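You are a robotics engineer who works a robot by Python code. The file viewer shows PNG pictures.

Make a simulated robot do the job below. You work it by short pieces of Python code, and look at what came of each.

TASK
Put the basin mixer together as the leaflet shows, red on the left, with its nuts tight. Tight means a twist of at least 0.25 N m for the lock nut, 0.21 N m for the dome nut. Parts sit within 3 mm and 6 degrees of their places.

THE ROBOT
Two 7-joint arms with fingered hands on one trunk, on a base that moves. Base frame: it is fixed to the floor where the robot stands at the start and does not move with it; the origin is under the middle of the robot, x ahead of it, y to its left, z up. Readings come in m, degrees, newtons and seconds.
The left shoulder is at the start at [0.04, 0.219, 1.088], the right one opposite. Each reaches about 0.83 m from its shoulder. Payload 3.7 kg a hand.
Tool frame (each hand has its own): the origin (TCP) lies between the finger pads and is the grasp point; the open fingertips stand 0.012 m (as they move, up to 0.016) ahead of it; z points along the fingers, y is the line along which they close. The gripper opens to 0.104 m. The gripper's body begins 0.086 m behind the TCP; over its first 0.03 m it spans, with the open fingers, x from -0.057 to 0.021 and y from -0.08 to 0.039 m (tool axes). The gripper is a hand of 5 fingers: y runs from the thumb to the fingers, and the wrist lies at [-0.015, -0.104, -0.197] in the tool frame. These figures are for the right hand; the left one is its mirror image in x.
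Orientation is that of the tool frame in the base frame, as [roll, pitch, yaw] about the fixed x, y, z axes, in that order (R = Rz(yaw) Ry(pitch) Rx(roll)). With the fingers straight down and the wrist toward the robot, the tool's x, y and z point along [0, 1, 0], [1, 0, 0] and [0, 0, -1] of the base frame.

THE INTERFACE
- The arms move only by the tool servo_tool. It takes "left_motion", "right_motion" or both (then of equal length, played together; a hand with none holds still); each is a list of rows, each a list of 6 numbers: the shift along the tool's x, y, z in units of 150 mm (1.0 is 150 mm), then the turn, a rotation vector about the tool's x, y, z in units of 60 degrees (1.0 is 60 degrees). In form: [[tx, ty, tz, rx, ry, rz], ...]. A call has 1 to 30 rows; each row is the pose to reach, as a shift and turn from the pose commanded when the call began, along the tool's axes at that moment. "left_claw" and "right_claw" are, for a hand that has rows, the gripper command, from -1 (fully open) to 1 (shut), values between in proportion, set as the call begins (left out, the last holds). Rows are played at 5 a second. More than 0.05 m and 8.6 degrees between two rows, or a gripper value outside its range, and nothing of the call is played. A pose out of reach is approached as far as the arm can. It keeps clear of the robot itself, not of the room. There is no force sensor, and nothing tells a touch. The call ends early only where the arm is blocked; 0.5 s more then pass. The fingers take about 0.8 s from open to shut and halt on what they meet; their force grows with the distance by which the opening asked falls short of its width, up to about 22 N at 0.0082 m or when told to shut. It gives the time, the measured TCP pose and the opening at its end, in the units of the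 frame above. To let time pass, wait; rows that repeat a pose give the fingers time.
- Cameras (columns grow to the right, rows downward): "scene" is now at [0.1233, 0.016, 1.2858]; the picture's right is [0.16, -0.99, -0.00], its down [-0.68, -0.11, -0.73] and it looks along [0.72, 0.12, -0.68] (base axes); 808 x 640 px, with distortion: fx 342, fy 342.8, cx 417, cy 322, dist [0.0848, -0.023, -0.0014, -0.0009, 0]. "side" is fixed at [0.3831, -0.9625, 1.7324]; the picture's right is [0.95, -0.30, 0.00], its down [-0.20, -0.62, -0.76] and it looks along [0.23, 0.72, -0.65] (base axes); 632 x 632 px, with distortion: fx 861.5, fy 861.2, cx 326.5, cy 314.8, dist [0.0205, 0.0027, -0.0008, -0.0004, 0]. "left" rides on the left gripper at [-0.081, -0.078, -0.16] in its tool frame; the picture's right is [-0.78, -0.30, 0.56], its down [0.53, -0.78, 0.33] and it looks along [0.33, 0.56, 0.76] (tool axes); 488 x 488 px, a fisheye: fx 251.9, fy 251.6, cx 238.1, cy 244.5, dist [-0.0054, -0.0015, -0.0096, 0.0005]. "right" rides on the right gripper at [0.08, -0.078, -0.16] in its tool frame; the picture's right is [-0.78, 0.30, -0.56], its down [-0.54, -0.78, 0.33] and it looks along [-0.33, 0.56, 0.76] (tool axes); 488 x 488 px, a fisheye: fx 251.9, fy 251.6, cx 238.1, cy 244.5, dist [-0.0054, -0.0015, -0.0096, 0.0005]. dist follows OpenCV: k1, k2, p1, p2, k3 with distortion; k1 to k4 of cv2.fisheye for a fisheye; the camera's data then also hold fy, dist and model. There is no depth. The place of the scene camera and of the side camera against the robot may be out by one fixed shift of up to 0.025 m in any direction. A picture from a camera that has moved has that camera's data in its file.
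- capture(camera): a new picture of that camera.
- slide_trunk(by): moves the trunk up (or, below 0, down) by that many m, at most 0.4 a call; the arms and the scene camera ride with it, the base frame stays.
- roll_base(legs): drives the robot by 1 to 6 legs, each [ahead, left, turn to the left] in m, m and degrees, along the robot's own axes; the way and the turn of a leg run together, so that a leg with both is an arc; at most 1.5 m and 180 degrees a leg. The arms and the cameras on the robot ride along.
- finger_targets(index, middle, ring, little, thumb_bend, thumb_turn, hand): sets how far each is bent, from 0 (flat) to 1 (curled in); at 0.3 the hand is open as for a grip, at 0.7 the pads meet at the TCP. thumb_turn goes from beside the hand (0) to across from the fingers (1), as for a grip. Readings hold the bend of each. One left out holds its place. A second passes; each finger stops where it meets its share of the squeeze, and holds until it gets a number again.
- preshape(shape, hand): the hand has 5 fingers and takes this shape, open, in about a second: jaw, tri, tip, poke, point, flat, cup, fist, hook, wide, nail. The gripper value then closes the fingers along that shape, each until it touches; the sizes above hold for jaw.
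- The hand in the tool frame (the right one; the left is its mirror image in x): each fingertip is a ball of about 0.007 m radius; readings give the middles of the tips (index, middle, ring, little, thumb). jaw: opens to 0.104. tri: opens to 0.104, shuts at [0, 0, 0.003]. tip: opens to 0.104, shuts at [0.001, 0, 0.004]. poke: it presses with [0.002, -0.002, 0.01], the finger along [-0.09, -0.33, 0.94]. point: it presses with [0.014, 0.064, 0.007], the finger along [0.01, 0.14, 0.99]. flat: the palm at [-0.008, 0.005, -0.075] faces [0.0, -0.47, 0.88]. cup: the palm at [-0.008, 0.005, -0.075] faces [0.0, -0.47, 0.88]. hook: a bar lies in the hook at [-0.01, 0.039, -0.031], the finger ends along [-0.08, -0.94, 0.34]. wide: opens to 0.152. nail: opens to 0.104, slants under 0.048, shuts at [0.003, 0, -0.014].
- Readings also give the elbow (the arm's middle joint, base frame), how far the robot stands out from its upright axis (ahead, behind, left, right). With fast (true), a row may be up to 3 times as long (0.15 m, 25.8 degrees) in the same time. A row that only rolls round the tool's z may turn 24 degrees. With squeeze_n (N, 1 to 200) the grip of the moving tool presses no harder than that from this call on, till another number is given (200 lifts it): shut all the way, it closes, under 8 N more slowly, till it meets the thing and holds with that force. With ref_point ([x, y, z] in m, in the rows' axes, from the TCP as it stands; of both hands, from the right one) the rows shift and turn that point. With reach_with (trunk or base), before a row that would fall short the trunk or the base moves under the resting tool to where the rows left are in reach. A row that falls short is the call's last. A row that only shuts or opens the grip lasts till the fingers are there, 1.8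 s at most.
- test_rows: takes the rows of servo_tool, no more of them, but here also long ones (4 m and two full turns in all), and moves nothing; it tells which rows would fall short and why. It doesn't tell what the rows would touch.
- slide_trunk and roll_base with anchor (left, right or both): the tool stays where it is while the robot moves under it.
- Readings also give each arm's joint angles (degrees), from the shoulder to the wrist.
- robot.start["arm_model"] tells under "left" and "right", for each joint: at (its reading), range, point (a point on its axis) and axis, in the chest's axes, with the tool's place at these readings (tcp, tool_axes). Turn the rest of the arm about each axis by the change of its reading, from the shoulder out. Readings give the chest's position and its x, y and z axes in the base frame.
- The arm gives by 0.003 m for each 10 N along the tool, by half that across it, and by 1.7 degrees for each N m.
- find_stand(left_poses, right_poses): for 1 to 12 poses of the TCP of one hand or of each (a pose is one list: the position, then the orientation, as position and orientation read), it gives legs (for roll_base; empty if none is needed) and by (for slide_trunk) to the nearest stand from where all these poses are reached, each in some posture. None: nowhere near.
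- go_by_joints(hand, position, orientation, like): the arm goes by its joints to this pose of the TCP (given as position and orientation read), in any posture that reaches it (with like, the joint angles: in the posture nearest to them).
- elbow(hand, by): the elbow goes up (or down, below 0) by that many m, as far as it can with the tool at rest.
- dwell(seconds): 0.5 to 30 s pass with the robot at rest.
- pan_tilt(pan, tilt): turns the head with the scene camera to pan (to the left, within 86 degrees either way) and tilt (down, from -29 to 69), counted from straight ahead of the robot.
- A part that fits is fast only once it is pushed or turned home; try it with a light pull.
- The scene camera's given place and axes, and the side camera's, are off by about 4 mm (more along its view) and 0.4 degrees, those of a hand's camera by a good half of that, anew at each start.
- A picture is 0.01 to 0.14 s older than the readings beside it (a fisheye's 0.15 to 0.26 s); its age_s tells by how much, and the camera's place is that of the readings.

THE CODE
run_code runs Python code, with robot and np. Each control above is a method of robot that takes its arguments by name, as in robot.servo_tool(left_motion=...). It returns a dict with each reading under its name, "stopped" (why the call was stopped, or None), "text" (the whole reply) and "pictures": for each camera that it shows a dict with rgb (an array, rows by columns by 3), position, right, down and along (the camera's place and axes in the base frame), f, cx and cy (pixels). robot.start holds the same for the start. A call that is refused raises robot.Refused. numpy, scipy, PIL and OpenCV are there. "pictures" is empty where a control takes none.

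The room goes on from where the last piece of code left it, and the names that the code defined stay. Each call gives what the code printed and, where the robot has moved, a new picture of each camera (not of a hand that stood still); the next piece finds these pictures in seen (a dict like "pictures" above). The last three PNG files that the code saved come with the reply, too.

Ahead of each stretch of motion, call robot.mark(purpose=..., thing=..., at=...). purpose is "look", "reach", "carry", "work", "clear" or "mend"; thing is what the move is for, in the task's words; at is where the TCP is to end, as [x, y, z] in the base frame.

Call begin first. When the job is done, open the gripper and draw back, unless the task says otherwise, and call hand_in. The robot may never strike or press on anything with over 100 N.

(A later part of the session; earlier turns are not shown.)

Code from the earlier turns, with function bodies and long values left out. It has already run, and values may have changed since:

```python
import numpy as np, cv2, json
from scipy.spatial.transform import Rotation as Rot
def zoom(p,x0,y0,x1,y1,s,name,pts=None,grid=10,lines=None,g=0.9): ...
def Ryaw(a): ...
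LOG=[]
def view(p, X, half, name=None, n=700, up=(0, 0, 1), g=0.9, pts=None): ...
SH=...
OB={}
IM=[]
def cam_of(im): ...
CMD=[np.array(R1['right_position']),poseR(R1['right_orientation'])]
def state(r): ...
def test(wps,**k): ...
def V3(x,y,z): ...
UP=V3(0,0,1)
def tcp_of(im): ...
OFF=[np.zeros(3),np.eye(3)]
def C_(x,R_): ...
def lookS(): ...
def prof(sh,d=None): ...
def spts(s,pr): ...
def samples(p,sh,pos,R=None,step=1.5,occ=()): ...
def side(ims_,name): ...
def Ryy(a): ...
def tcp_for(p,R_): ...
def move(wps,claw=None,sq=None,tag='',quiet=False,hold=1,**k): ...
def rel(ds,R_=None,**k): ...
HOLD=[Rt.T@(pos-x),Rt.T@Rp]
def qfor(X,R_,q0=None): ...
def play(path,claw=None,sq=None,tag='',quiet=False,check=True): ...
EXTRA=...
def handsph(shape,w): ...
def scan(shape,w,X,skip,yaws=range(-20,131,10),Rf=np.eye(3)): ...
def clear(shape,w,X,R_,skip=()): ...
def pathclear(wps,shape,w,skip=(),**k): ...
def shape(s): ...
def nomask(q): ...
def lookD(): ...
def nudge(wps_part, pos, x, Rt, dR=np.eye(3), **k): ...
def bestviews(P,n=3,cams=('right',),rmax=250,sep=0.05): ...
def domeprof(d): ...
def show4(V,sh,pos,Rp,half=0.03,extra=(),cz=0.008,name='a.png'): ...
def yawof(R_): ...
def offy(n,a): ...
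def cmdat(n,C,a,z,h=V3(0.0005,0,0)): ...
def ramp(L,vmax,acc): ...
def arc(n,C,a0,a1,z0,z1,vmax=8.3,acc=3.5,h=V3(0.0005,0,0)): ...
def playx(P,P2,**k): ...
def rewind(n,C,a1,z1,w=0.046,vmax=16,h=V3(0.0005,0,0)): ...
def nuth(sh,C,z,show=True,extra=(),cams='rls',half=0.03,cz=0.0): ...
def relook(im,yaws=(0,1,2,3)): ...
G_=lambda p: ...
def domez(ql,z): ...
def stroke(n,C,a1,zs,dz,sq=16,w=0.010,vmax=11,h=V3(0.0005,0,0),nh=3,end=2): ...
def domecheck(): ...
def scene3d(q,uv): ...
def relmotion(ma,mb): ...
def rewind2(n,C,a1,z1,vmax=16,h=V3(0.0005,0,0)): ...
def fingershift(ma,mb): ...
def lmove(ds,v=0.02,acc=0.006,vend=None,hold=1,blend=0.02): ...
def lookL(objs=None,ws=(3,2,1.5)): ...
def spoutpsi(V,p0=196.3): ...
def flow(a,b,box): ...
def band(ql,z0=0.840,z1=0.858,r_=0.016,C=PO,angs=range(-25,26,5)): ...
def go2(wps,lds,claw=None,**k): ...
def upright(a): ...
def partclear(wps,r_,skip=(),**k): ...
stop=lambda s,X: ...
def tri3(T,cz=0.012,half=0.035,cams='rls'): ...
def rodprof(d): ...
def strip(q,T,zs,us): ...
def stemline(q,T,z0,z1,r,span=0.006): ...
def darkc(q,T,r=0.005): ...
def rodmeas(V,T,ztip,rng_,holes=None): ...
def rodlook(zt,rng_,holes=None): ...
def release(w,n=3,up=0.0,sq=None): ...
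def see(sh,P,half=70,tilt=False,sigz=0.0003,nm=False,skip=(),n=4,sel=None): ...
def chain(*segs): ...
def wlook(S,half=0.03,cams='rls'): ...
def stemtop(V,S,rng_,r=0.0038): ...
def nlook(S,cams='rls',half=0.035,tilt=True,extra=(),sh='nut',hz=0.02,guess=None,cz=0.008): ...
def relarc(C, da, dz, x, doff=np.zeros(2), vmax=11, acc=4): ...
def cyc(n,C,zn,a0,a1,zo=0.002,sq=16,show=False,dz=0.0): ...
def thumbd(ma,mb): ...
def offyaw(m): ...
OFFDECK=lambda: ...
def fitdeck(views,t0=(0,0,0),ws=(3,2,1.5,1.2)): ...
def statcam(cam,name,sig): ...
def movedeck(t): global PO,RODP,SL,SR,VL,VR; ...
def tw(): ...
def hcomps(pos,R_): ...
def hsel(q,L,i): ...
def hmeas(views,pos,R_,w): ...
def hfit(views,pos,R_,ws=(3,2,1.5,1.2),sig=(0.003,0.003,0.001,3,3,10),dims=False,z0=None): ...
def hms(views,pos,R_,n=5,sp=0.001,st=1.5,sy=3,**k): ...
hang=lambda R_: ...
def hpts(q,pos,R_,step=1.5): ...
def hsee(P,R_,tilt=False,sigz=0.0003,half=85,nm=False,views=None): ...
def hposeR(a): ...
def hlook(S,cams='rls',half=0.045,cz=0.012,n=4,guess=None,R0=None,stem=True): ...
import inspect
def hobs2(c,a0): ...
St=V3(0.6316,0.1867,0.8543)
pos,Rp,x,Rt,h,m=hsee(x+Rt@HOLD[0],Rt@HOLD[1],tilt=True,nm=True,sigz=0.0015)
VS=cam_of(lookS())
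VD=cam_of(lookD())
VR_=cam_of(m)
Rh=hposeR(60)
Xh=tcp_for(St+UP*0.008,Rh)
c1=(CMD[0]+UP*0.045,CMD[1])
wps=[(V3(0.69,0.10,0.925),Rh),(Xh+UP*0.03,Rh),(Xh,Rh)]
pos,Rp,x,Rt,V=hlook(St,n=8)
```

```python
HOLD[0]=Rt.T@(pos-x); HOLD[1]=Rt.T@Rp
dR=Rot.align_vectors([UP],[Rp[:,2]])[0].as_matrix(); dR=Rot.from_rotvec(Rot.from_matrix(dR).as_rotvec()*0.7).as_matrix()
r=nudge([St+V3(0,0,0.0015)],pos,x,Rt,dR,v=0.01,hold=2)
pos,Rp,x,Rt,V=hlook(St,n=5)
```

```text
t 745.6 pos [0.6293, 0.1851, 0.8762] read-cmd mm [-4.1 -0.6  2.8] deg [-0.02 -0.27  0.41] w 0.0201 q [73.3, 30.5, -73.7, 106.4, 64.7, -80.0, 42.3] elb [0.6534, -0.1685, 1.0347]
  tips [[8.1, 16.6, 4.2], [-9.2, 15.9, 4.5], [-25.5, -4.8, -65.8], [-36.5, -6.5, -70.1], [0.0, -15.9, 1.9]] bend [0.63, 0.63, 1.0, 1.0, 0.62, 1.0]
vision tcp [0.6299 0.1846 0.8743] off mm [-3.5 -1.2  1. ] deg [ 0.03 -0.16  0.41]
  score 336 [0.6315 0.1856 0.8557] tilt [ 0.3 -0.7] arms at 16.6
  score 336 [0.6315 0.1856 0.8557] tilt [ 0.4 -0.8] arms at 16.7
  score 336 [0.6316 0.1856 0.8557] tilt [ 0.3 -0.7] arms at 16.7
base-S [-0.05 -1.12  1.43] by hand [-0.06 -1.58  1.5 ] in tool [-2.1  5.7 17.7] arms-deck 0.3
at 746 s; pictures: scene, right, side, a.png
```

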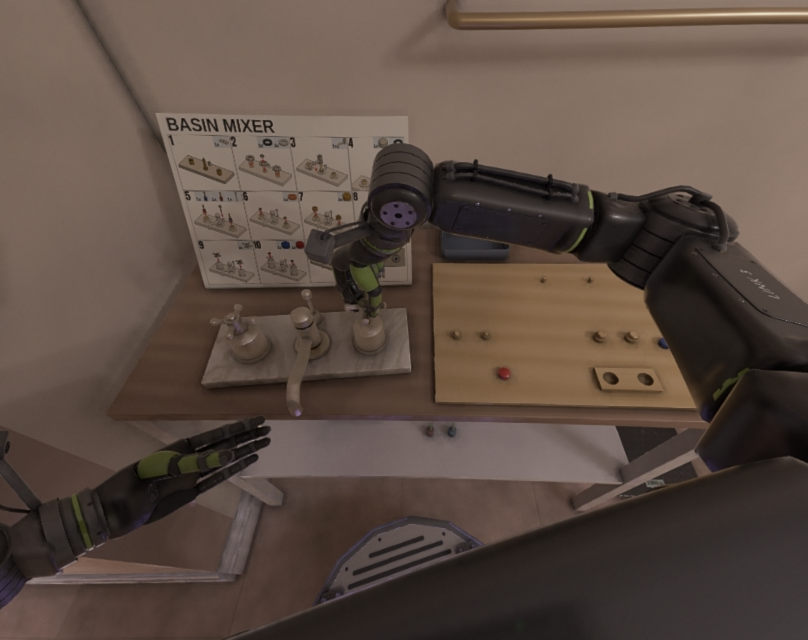

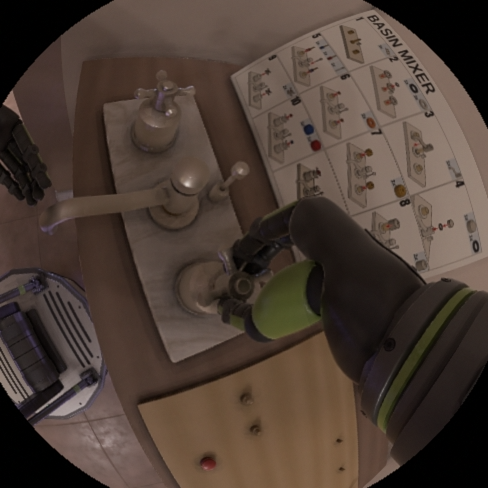

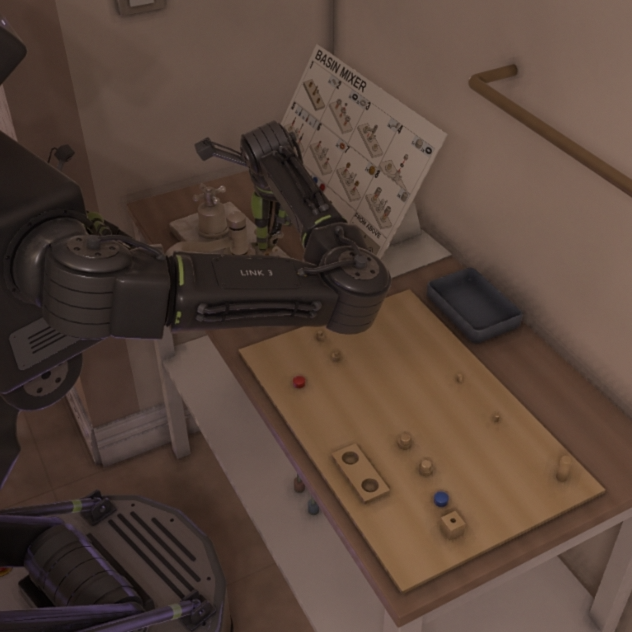

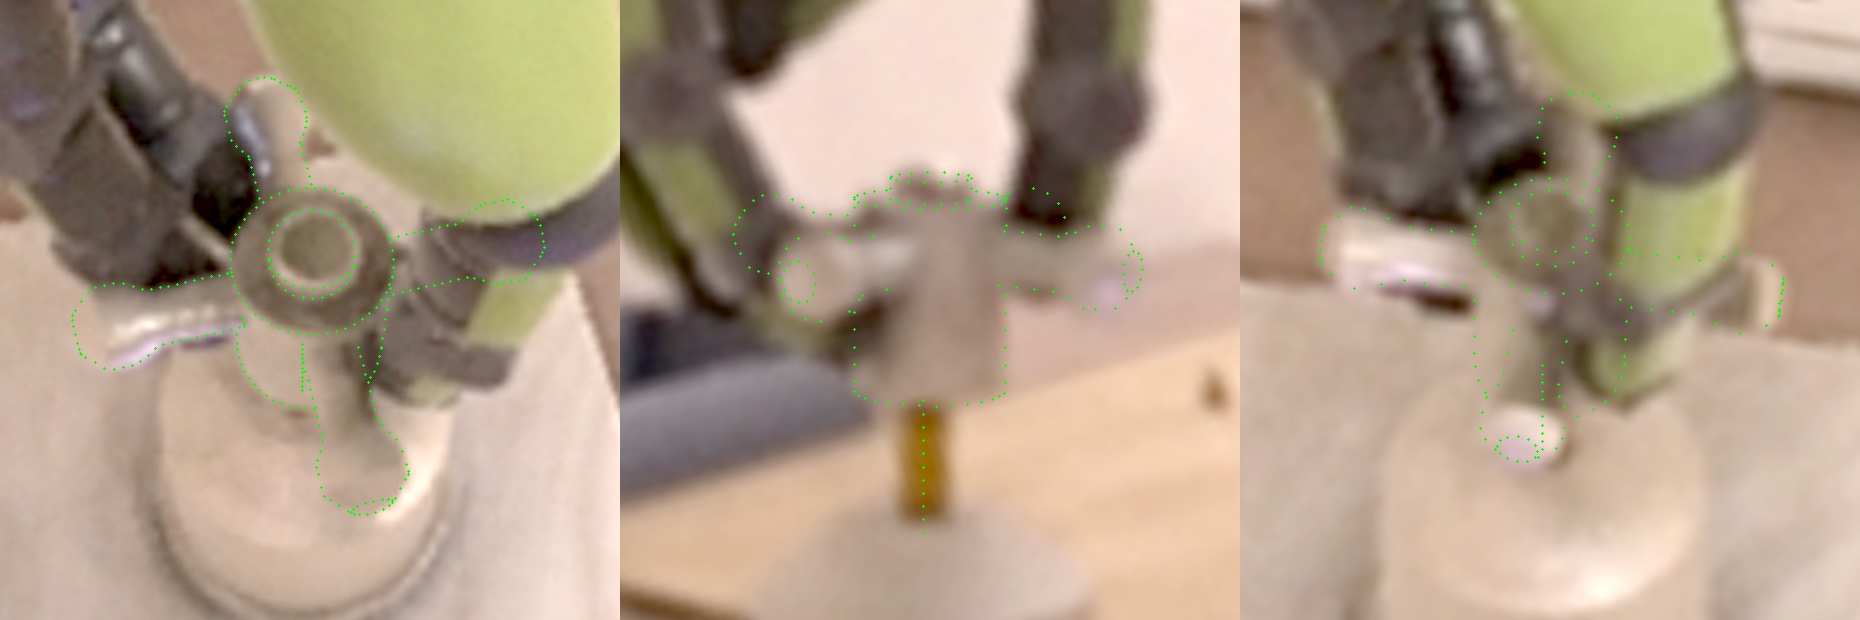

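```python
r=rel([V3(0,0.0005,-0.0008),V3(0,0.0005,-0.0048)],v=0.004,acc=0.002,blend=0.001,hold=2)
pos,Rp,x,Rt,V=hlook(St,n=5)
```

```text
t 747.1 pos [0.6298, 0.1842, 0.871] read-cmd mm [-3.6 -2.   2.4] deg [-0.02 -0.27  0.41] w 0.0201 q [74.2, 30.7, -75.3, 106.2, 65.2, -78.8, 42.7] elb [0.6552, -0.1693, 1.0373]
  tips [[8.1, 16.6, 4.2], [-9.2, 15.9, 4.5], [-25.5, -4.8, -65.8], [-36.5, -6.5, -70.1], [0.0, -15.9, 1.9]] bend [0.63, 0.63, 1.0, 1.0, 0.62, 1.0]
vision tcp [0.6301 0.1852 0.8705] off mm [-3.4 -1.   2. ] deg [-0.04 -0.16  0.39]
  score 317 [0.6317 0.1862 0.8519] tilt [ 0.2 -0.4] arms at 16.5
  score 316 [0.6317 0.1862 0.8519] tilt [ 0.3 -0.4] arms at 16.5
  score 316 [0.6317 0.1862 0.8519] tilt [ 0.3 -0.4] arms at 16.5
base-S [ 0.13 -0.52 -2.36] by hand [ 0.07 -0.92 -2.33] in tool [-2.2  5.6 17.7] arms-deck 0.2
at 747 s; pictures: scene, right, side, a.png
```

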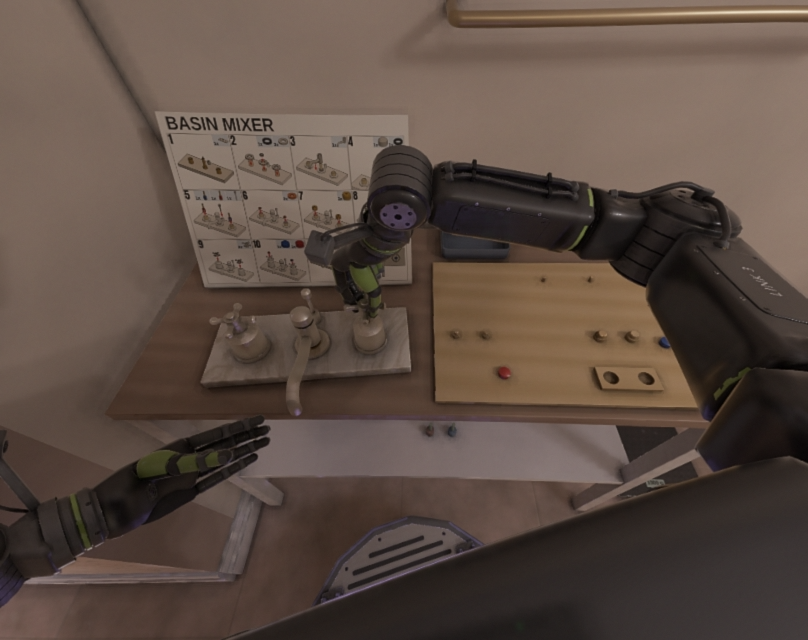

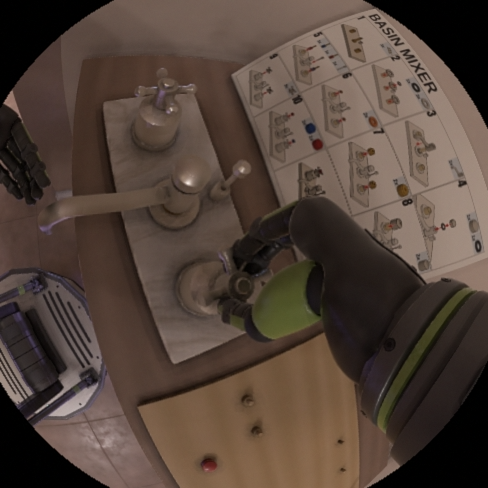

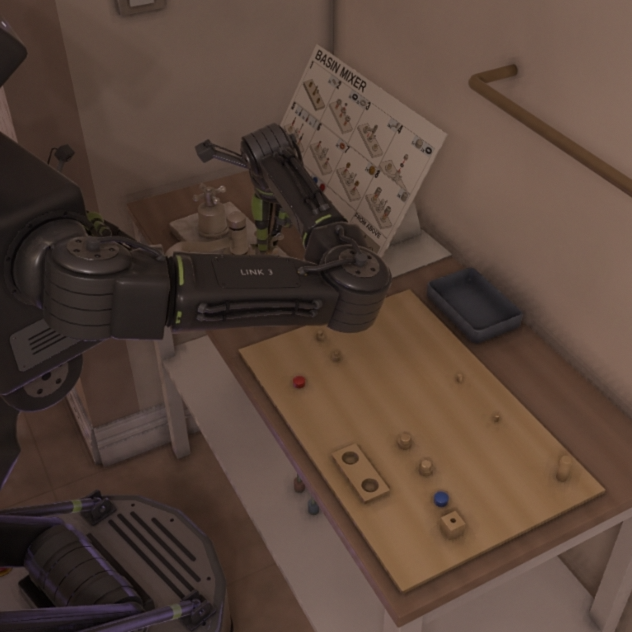

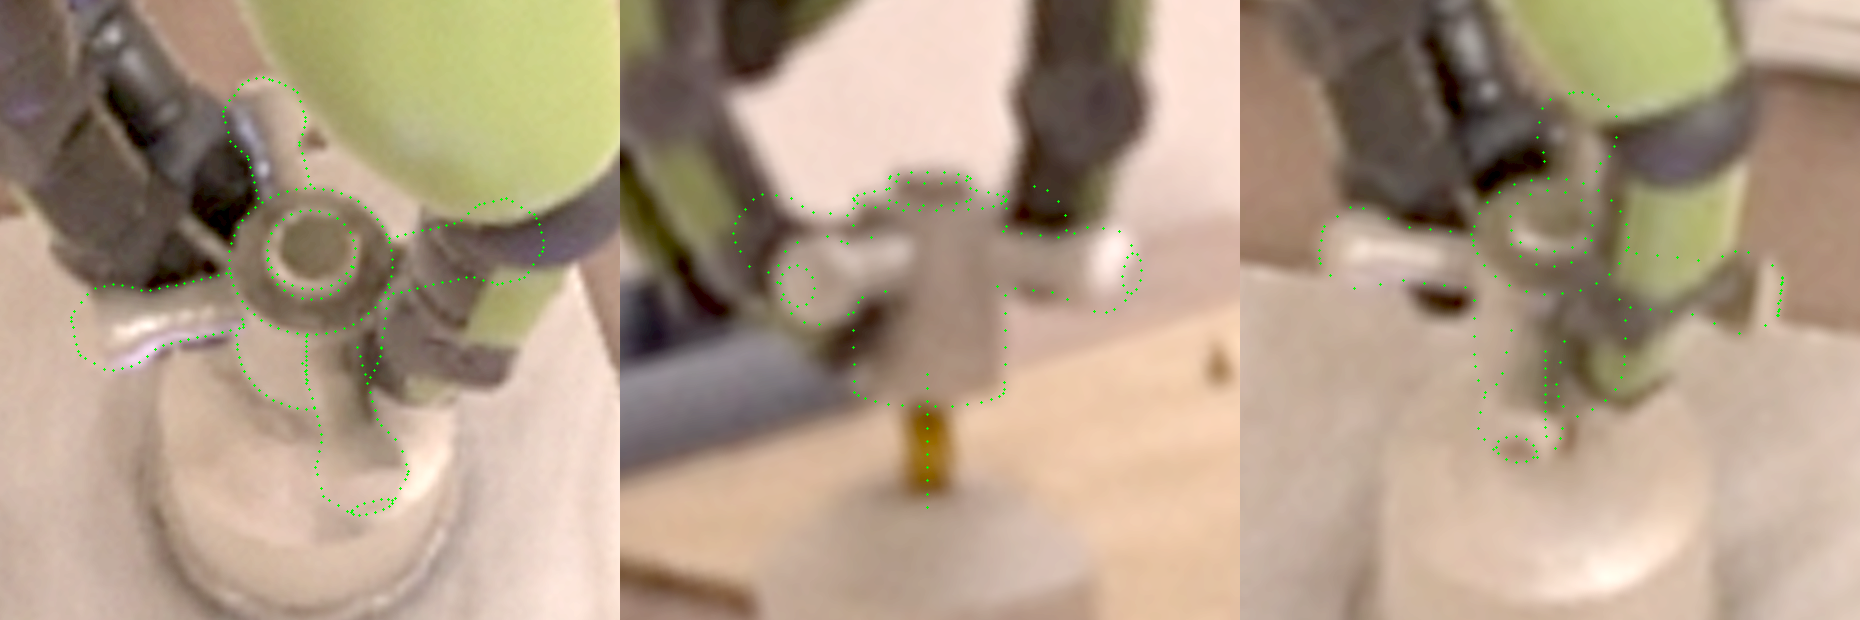

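```python
r=rel([V3(0,0.0001,-0.0158)],v=0.006,acc=0.003,hold=2)
pos,Rp,x,Rt,V=hlook(St,n=6,guess=V3(St[0],St[1],0.8387))
```

```text
t 748.6 pos [0.6308, 0.186, 0.8573] read-cmd mm [-2.6 -0.3  4.5] deg [-0.02 -0.27  0.41] w 0.0182 q [72.7, 30.8, -76.0, 105.9, 63.6, -77.5, 42.4] elb [0.652, -0.1704, 1.0324]
  tips [[8.1, 16.6, 4.2], [-9.2, 15.9, 4.5], [-25.5, -4.8, -65.8], [-36.5, -6.5, -70.1], [1.1, -15.6, 2.4]] bend [0.64, 0.64, 1.0, 1.0, 0.63, 1.0]
vision tcp [0.6302 0.1854 0.8566] off mm [-3.2 -1.   3.8] deg [ 0.1  -0.19  0.44]
  score 307 [0.6317 0.1862 0.8386] tilt [-0.5 -0.4] arms at 16.7
  score 306 [0.6317 0.1862 0.8386] tilt [-0.4 -0.4] arms at 16.7
  score 306 [0.6317 0.1862 0.8386] tilt [-0.4 -0.4] arms at 16.7
base-S [  0.15  -0.47 -15.69] by hand [  0.    0.  -15.6] in tool [-2.1  5.3 17.1] arms-deck 0.4
at 749 s; pictures: scene, right, side, a.png
```

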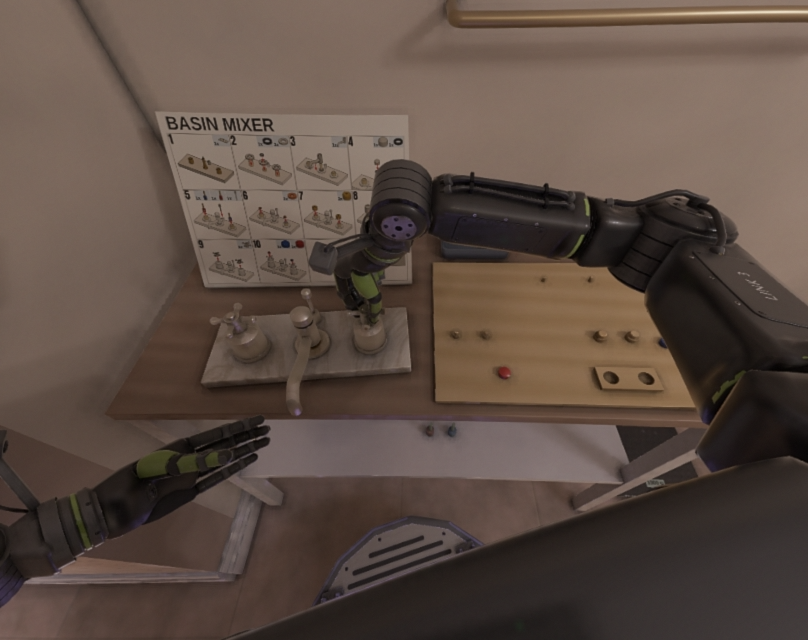

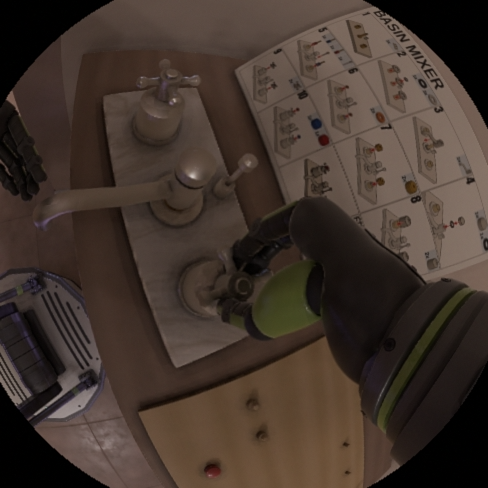

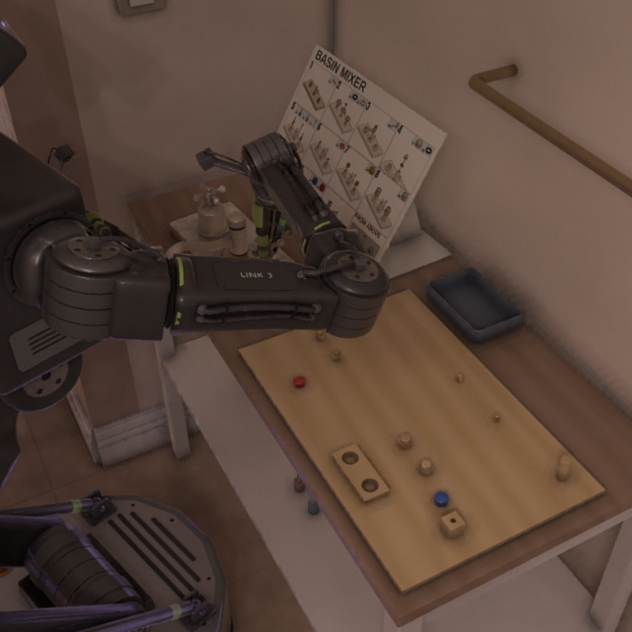

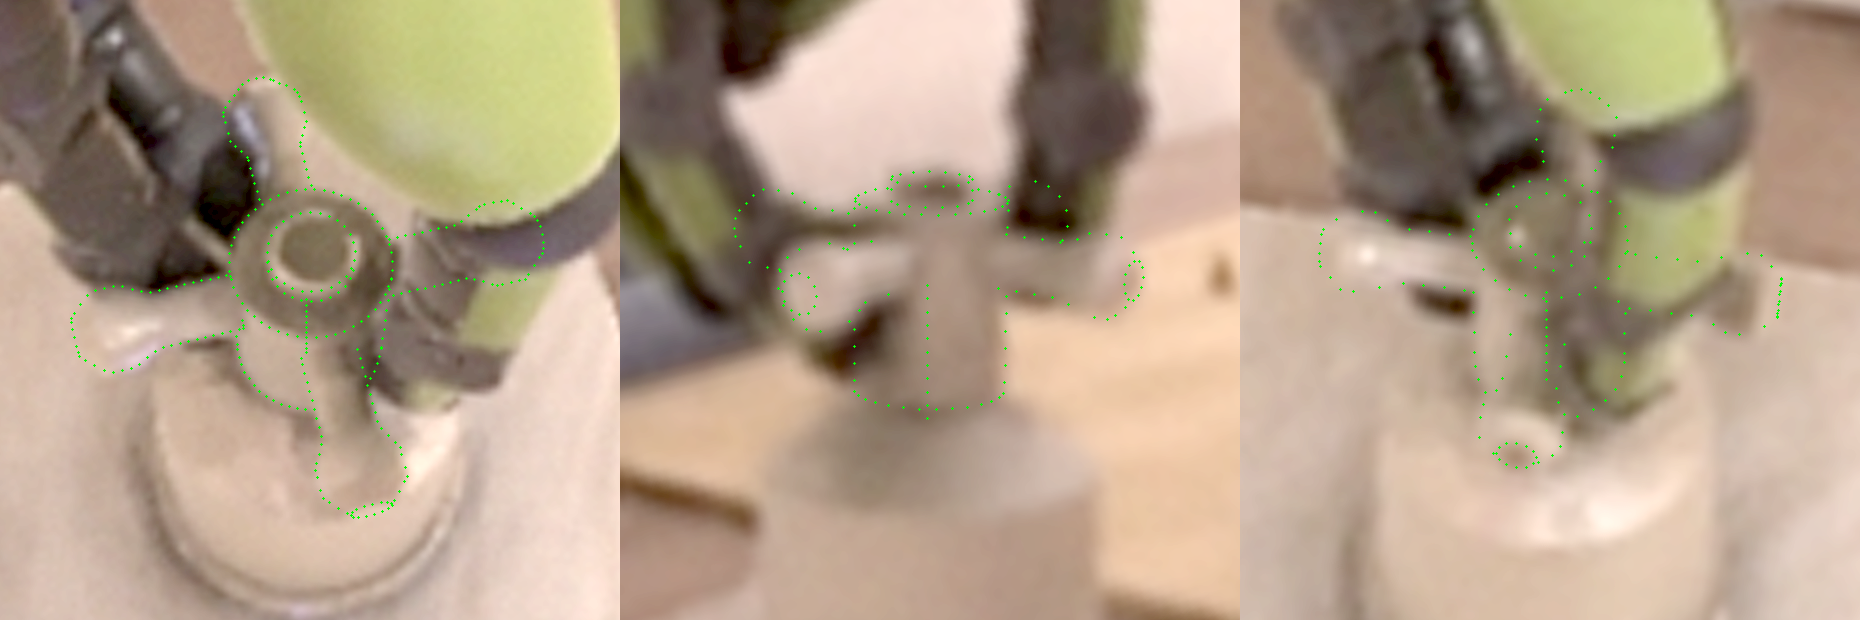

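```python
HR_=(pos.copy(),Rp.copy()); EXTRA['hR']=hobs2(HR_[0],hang(HR_[1]))
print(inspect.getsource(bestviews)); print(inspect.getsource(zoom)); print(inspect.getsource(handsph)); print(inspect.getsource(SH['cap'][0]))
q=V['r']
zoom(q,235,40,400,230,6,'a.png',grid=0,g=0.8)
ims=[]
for n in ('capR','capB'):
    try:
        b=bestviews(OB[n]['pos'])
        print(type(b))
    except Exception as e: print(e)
```

```text
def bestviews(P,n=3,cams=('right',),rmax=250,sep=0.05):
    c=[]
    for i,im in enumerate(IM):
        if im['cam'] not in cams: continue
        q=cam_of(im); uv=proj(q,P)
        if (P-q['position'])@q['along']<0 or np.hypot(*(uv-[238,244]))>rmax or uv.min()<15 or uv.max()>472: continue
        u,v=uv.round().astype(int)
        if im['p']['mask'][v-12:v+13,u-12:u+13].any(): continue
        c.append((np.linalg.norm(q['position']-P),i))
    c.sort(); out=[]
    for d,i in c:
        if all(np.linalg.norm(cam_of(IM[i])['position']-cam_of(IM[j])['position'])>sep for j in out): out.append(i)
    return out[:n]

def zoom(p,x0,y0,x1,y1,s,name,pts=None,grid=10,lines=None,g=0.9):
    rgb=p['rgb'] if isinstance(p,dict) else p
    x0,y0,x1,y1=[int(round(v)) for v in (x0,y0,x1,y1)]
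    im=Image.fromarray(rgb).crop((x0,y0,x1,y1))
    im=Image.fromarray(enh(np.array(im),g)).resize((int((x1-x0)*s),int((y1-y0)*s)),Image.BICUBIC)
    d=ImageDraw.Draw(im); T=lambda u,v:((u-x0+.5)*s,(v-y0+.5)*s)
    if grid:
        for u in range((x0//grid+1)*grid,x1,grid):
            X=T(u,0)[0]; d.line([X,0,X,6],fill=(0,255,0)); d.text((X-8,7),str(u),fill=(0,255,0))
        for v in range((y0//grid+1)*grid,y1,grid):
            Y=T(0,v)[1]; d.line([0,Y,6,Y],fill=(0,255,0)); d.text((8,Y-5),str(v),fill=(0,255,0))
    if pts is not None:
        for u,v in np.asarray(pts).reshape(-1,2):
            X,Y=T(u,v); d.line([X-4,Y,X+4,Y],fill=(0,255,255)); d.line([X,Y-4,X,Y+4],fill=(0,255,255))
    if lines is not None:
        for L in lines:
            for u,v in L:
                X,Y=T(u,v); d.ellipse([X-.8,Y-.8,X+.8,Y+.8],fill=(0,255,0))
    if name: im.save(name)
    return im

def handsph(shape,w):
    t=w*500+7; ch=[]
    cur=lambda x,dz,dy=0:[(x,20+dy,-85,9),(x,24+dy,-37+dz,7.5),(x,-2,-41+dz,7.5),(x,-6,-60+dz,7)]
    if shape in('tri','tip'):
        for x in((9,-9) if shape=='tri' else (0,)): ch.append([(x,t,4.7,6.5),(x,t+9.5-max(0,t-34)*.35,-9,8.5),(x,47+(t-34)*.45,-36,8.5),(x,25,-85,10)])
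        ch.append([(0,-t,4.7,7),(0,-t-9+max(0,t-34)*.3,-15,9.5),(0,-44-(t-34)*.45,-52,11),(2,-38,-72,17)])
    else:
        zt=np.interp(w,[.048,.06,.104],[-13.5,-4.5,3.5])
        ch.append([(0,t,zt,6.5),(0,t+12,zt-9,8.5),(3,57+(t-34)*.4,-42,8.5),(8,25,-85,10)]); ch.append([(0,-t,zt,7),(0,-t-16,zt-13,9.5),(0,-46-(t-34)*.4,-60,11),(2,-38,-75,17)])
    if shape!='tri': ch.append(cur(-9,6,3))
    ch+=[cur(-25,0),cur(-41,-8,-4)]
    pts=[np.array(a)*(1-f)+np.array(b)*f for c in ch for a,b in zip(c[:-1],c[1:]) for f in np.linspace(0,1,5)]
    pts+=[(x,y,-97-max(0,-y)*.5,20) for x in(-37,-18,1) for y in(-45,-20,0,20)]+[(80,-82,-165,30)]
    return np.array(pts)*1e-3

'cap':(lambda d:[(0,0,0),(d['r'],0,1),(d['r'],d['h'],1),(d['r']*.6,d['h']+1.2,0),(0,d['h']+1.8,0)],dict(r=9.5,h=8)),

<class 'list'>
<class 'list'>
at 749 s; pictures: a.png
```

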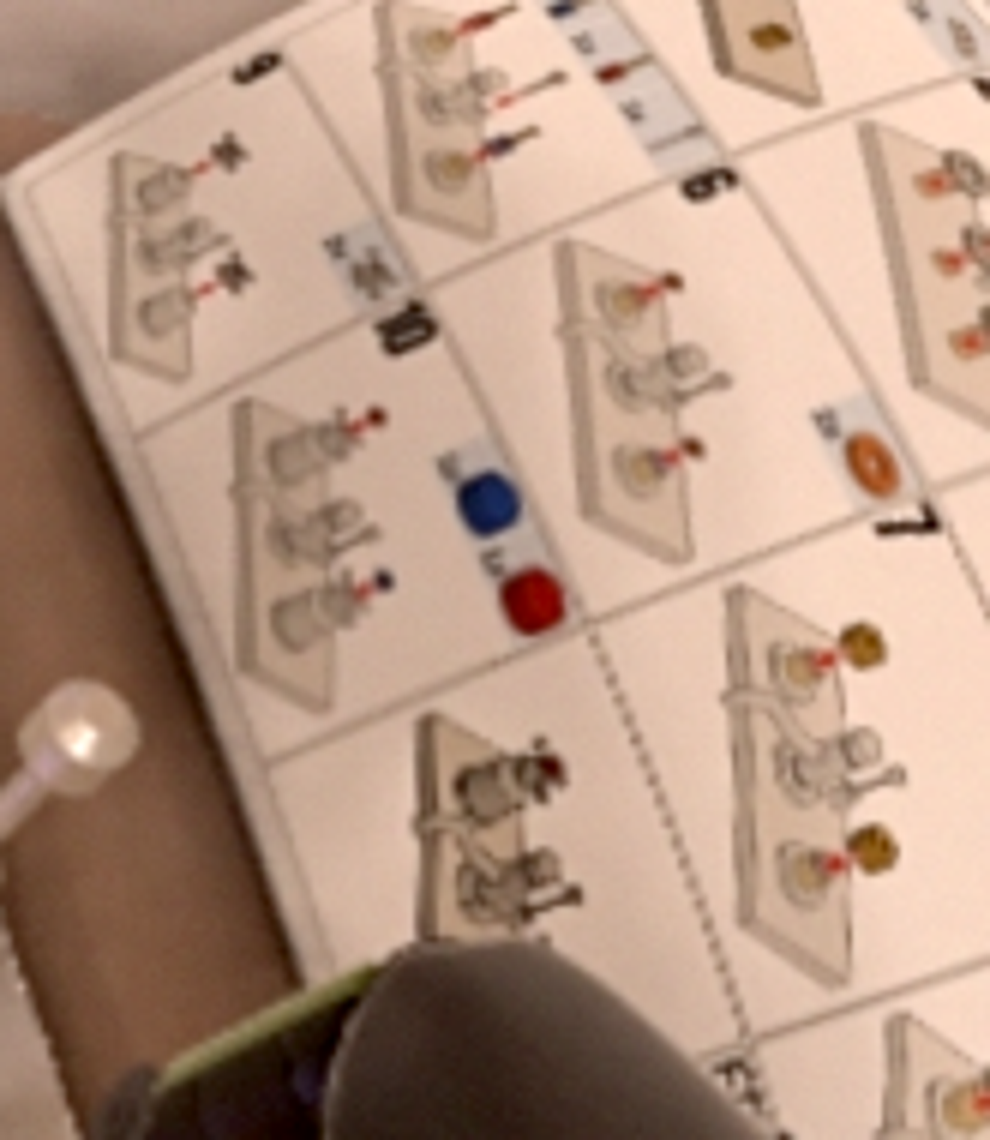

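```python
rows=[]
for n in ('capR','capB'):
    P=OB[n]['pos']; b=bestviews(P,n=3)
    print(n,b,[ (cam_of(IM[i])['position']-P).round(3) for i in b])
    rows+= [view(cam_of(IM[i]),P+UP*0.005,0.022,None,330,g=0.7) for i in b]
side(rows,'a.png')
rows=[]
for n in ('capR','capB'):
    P=OB[n]['pos']; b=bestviews(P,n=3)
    rows+= [view(cam_of(IM[i]),P+UP*0.005,0.022,None,330,g=0.7,pts=spts(samples(cam_of(IM[i]),'cap',P,np.eye(3),step=1.5),prof('cap'))[0]+P) for i in b]
side(rows,'b.png')
Rf=Ryy(-7)
for n in ('capR','capB'):
    print(n); scan('nail',0.031,OB[n]['pos']+UP*(-0.0063),('mat',n),Rf=Rf)
```

```text
capR [164, 36, 177] [array([-0.012,  0.003,  0.142]), array([-0.05 , -0.025,  0.159]), array([ 0.021, -0.075,  0.172])]
capB [100, 530, 358] [array([-0.054,  0.009,  0.171]), array([0.038, 0.109, 0.18 ]), array([-0.124, -0.   ,  0.177])]
capR
-20 (41.9, 'pegW2') OUT [  46.   50.  -78.  133.   26. -113.  117.]
-10 (34.2, 'pegW2') OUT [  25.   48.  -57.  135.   10. -113.   93.]
0 (27.8, 'pegW2') ok [  19.   50.  -52.  138.    8. -108.   82.]
10 (23.6, 'pegW2') ok [ 18.  55. -52. 139.   9. -99.  77.]
20 (22.5, 'pegW2') ok [ 17.  60. -51. 140.  11. -89.  70.]
30 (24.8, 'pegW2') ok [ 16.  65. -51. 140.  14. -78.  64.]
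40 (29.7, 'pegW2') ok [ 15.  70. -50. 140.  17. -68.  56.]
50 (36.0, 'pegW2') ok [ 15.  74. -49. 138.  22. -58.  47.]
60 (41.4, 'pegW2') ok [ 15.  77. -49. 136.  30. -48.  35.]
70 (41.1, 'pegW2') ok [ 17.  79. -50. 134.  40. -41.  20.]
80 (38.9, 'pegW2') ok [ 20.  80. -51. 131.  54. -37.   0.]
90 (38.5, 'pegW2') ok [ 24.  80. -53. 127.  70. -36. -21.]
100 (39.9, 'pegW2') ok [ 27.  79. -55. 124.  84. -39. -41.]
110 (43.0, 'pegW2') ok [ 29.  77. -54. 120.  93. -45. -57.]
120 (45.1, 'pegW2') ok [ 31.  74. -54. 117.  99. -53. -69.]
130 (46.0, 'pegW2') ok [ 33.  71. -53. 113. 103. -61. -79.]
capB
-20 (7.6, 'rodblk') ok [  4. 100. -46. 116.  32. -53. 101.]
-10 (9.5, 'rodblk') ok [  7. 103. -51. 115.  27. -44.  98.]
0 (10.5, 'rodblk') ok [ 10. 105. -57. 114.  23. -34.  93.]
10 (10.8, 'rodblk') ok [ 16. 105. -63. 112.  21. -25.  86.]
20 (11.8, 'rodblk') ok [ 22. 105. -69. 110.  24. -16.  73.]
30 (13.4, 'rodblk') ok [ 21. 106. -69. 107.  38.  -6.  51.]
40 (9.0, 'rodblk') ok [ -5. 110. -52. 103.  60.   8.  28.]
50 (2.3, 'rodblk') ok [-27. 117. -43.  98.  61.  24.  26.]
60 (-4.4, 'rodblk') ok [ 48. 102. -88.  94. 147. -27. -86.]
70 (-10.9, 'rodblk') ok [ 41. 100. -81.  89. 152. -35. -99.]
80 (-12.3, 'rodblk') ok [  34.   98.  -73.   84.  153.  -44. -107.]
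90 (-13.1, 'rodblk') ok [  27.   95.  -65.   79.  151.  -52. -114.]
100 (-12.3, 'rodblk') ok [  22.   92.  -57.   74.  146.  -62. -118.]
110 (-8.4, 'rodblk') ok [  20.   88.  -49.   70.  139.  -71. -123.]
120 (-1.8, 'rodblk') ok [  21.   84.  -44.   66.  130.  -81. -127.]
130 (4.8, 'rodblk') ok [  25.   79.  -42.   62.  122.  -89. -133.]
at 749 s; pictures: a.png, b.png
```

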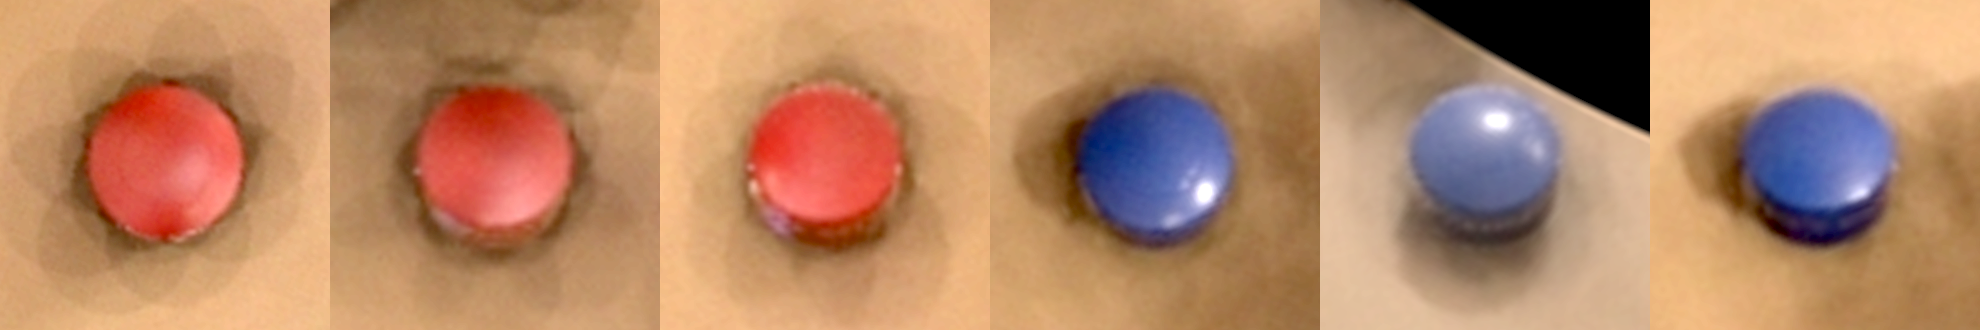

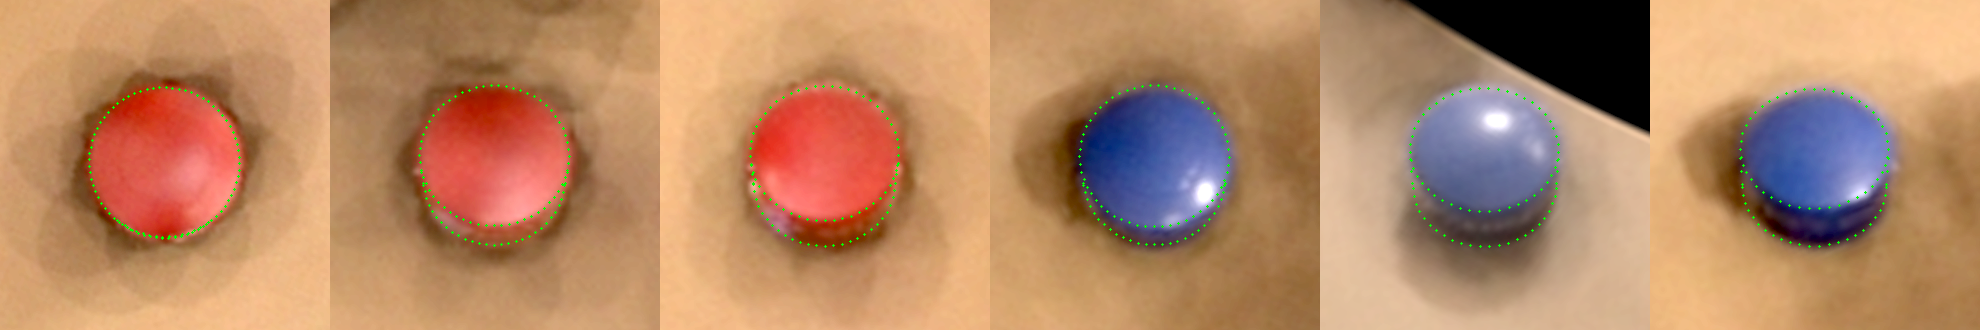

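```python
last=None
for i,r in enumerate(LOG):
    if 'right_fingertips' not in r: continue
    t=np.array(r['right_fingertips'])*1e3
    if t[0,2]<-6 and t[4,2]<-6 and t[0,2]>-25:
        s=(r['time_s'],r['right_grip_width'],t[[0,1,4]].round(1).tolist(),np.round(r['right_position'],3).tolist())
        if last is None or abs(s[1]-last[1])>0.002: print(i,s)
        last=s
idx=[i for i,im in enumerate(IM) if im['cam']=='right' and 'rd' in im and -25<im['rd']['right_fingertips'][0][2]*1e3<-6]
print(idx,[IM[i]['rd']['right_grip_width'] for i in idx])
```

```text
23 (36.6, 0.0425, [[0.7, 27.8, -14.0], [-9.0, -4.6, -46.9], [1.5, -30.2, -15.6]], [0.646, 0.005, 0.772])
25 (38.5, 0.054, [[0.6, 33.1, -9.3], [-8.6, -4.8, -48.0], [-0.1, -34.2, -11.2]], [0.645, 0.006, 0.769])
26 (40.0, 0.0446, [[1.0, 27.7, -12.3], [-9.1, -2.8, -56.3], [-0.5, -29.6, -13.0]], [0.646, 0.006, 0.788])
27 (41.1, 0.0482, [[0.7, 30.7, -14.3], [-9.1, -3.9, -47.2], [0.7, -31.6, -14.1]], [0.647, 0.007, 0.802])
87 (157.8, 0.0423, [[1.6, 27.2, -14.7], [-8.7, -4.3, -46.9], [2.5, -28.7, -15.4]], [0.752, -0.16, 0.777])
89 (160.6, 0.023, [[3.0, 15.9, -14.0], [-9.6, -3.8, -54.5], [1.3, -22.0, -14.8]], [0.753, -0.162, 0.761])
94 (173.4, 0.036, [[1.5, 25.3, -13.7], [-9.0, -3.7, -47.2], [1.4, -26.3, -15.4]], [0.607, 0.279, 0.829])
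109 (211.7, 0.0414, [[0.8, 27.7, -13.2], [-9.3, -2.9, -47.2], [1.1, -28.0, -14.6]], [0.73, -0.022, 0.776])
111 (214.6, 0.0237, [[2.5, 18.0, -14.3], [-8.2, -3.3, -55.3], [2.5, -20.6, -15.1]], [0.73, -0.02, 0.76])
116 (225.6, 0.0412, [[1.4, 27.9, -13.8], [-8.5, -2.0, -46.4], [2.1, -28.0, -14.6]], [0.605, 0.278, 0.852])
[34, 36, 37, 121, 122, 123, 124, 125, 127, 129, 131, 162, 163, 164, 165, 166, 168, 170, 172] [0.0425, 0.054, 0.0446, 0.0423, 0.0426, 0.023, 0.0227, 0.0224, 0.0224, 0.0227, 0.036, 0.0414, 0.0414, 0.0237, 0.0229, 0.0225, 0.0228, 0.023, 0.0412]
at 749 s; pictures: none, as the robot has not moved
```

```python
ims=[]
for i in (122,123,127,131):
    q=cam_of(IM[i]); ims.append(zoom(q,190,235,300,345,4.4,None,grid=0,g=0.6))
side(ims,'a.png')
for i in (122,123,164,163):
    x_,R_x=tcp_of(IM[i]); print(i,x_,R_x[:,2].round(3),IM[i]['cmd'][0])
for i in range(86,96): r=LOG[i]; print(i,r['time_s'],r['tag'],r['right_grip_width'],r['right_position'],(np.array(r['right_fingertips'])[[0,4]]*1e3).round(1).tolist())
```

```text
122 [ 0.7539 -0.1614  0.7608] [ 0.005  0.001 -1.   ] [ 0.7545 -0.1629  0.7596]
123 [ 0.7543 -0.1621  0.7602] [ 0.007  0.001 -1.   ] [ 0.7545 -0.1629  0.7591]
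164 [ 0.7306 -0.0212  0.76  ] [ 0.107 -0.055 -0.993] [ 0.7328 -0.0214  0.7588]
163 [ 0.7311 -0.0213  0.761 ] [ 0.108 -0.054 -0.993] [ 0.7328 -0.0214  0.7592]
86 153.5 shape 0.0915 [0.7564, -0.1598, 0.828] [[1.1, 57.4, 1.9], [0.1, -60.2, 0.7]]
87 157.8  0.0423 [0.7523, -0.1595, 0.7766] [[1.6, 27.2, -14.7], [2.5, -28.7, -15.4]]
88 159.1  0.0426 [0.753, -0.1615, 0.7611] [[1.6, 27.2, -14.7], [2.5, -28.7, -15.4]]
89 160.6  0.023 [0.7534, -0.1617, 0.7614] [[3.0, 15.9, -14.0], [1.3, -22.0, -14.8]]
90 162.0  0.0227 [0.7534, -0.1609, 0.7762] [[3.0, 15.9, -14.0], [2.4, -21.4, -12.9]]
91 167.7  0.0224 [0.6016, 0.2785, 0.863] [[3.0, 15.9, -14.0], [2.4, -21.4, -12.9]]
92 169.8  0.0224 [0.6066, 0.2789, 0.8469] [[3.5, 14.2, -14.0], [2.3, -22.5, -14.5]]
93 171.5  0.0227 [0.6072, 0.2787, 0.8256] [[2.9, 15.3, -14.2], [1.2, -23.3, -14.9]]
94 173.4  0.036 [0.6071, 0.2794, 0.8291] [[1.5, 25.3, -13.7], [1.4, -26.3, -15.4]]
95 179.0  0.0361 [0.9177, -0.3377, 0.849] [[1.5, 25.3, -13.7], [1.4, -26.3, -15.4]]
at 749 s; pictures: a.png
```

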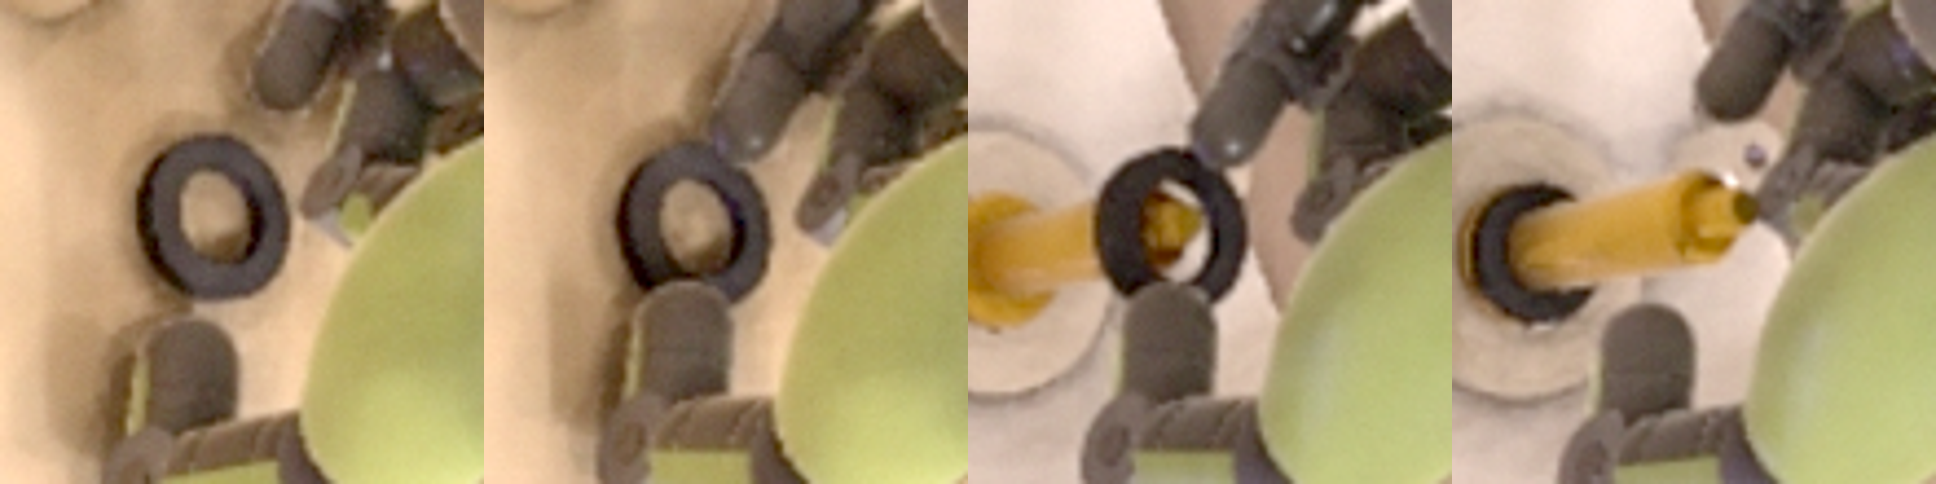

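```python
CP=OB['capR']['pos'].copy(); HC=V3(0.002,-0.0007,-0.0063)
Rg=Ryaw(66); X0=CP-Rg@HC; print(X0,clear('nail',0.031,X0,Rg,skip=('mat','capR')),clear('nail',0.104,X0+UP*0.055,Rg,skip=('mat',)))
x0=x.copy(); up1=(CMD[0]+UP*0.0015+UP*0.03,CMD[1]); up2=(CMD[0]+UP*0.055,CMD[1])
OFFv=[OFF[0].copy(),OFF[1].copy()]
OFF[0]=V3(-0.0018,-0.001,0.0015); OFF[1]=Rot.from_rotvec(np.radians([0.15,-0.1,0.4])).as_matrix()
wps=[(V3(X0[0],X0[1]+0.06,0.885),Rg),(X0+UP*0.055,Rg)]
pathclear([(up2[0]+OFF[0],up2[1])]+wps,'tri',0.06,skip=('hR','shR','cBp'))
t=test([up2]+[C_(*w) for w in wps]+[C_(X0-UP*0.003,Rg)])
assert 'every row is in reach' in t
robot.mark(purpose='clear',thing='right cross handle',at=[float(x0[0]),float(x0[1]),float(x0[2]+0.055)])
release(0.062,n=3,up=0.0015)
robot.mark(purpose='reach',thing='red cap',at=[float(v) for v in X0])
P=chain(([up1],dict(v=0.02,acc=0.008,vend=0.02)),([up2]+[C_(*w) for w in wps],dict(v=0.04,acc=0.016,vend=0.012)))
r=play(P+P[-1:])
r=shape('nail'); state(r)
pos,x,Rt,h,m=see('cap',CP,half=50,skip=('capR',))
```

```text
[ 0.6207 -0.0534  0.7606] (35.8, 'pegW2') (44.9, 'pegW1')
path clearance (35.7, 'capR') at [ 0.6225 -0.0524  0.8141] 39 40
12 rows: every row is in reach
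right fingertips at the last pose, as now bent (base frame): [[0.62, -0.035, 0.754], [0.636, -0.042, 0.754], [0.642, -0.067, 0.824], [0.652, -0.073, 0.828], [0.613, -0.067, 0.755]]
t 754.2 pos [0.6204, -0.0527, 0.8162] read-cmd mm [-2.1 -0.3  2.1] deg [ 0.02 -0.15  0.1 ] w 0.0613 q [51.9, 85.6, -74.9, 136.3, 58.2, -41.1, 21.0] elb [0.5209, -0.4278, 1.0896]
  tips [[9.5, 37.5, 4.2], [-8.1, 38.0, 3.3], [-25.5, -6.3, -55.4], [-36.2, -8.6, -61.7], [0.0, -39.2, 3.1]] bend [0.46, 0.46, 0.95, 0.96, 0.47, 0.99]
t 755.1 pos [0.6209, -0.0527, 0.8163] read-cmd mm [-1.6 -0.3  2.2] deg [ 0.11 -0.19  0.1 ] w 0.1002 q [52.0, 85.5, -74.9, 136.2, 58.3, -41.1, 21.0] elb [0.5209, -0.4278, 1.0896]
  tips [[0.1, 54.8, 2.6], [-8.9, -4.2, -41.4], [-25.5, -6.3, -55.4], [-36.2, -8.6, -61.7], [0.7, -59.2, 1.5]] bend [0.32, 0.9, 0.95, 0.96, 0.33, 0.97]
vision tcp [ 0.6215 -0.0533  0.8151] off mm [-0.9 -0.9  1. ] deg [ 0.01 -0.12  0.2 ]
  score 56 [ 0.6185 -0.0531  0.7669] [0. 0.]
  score 56 [ 0.6185 -0.0532  0.7669] [0. 0.]
  score 56 [ 0.6185 -0.0532  0.7669] [0. 0.]
in tool [ 2.8 -1.  48.2]
at 755 s; pictures: scene, right, side, a.png
```

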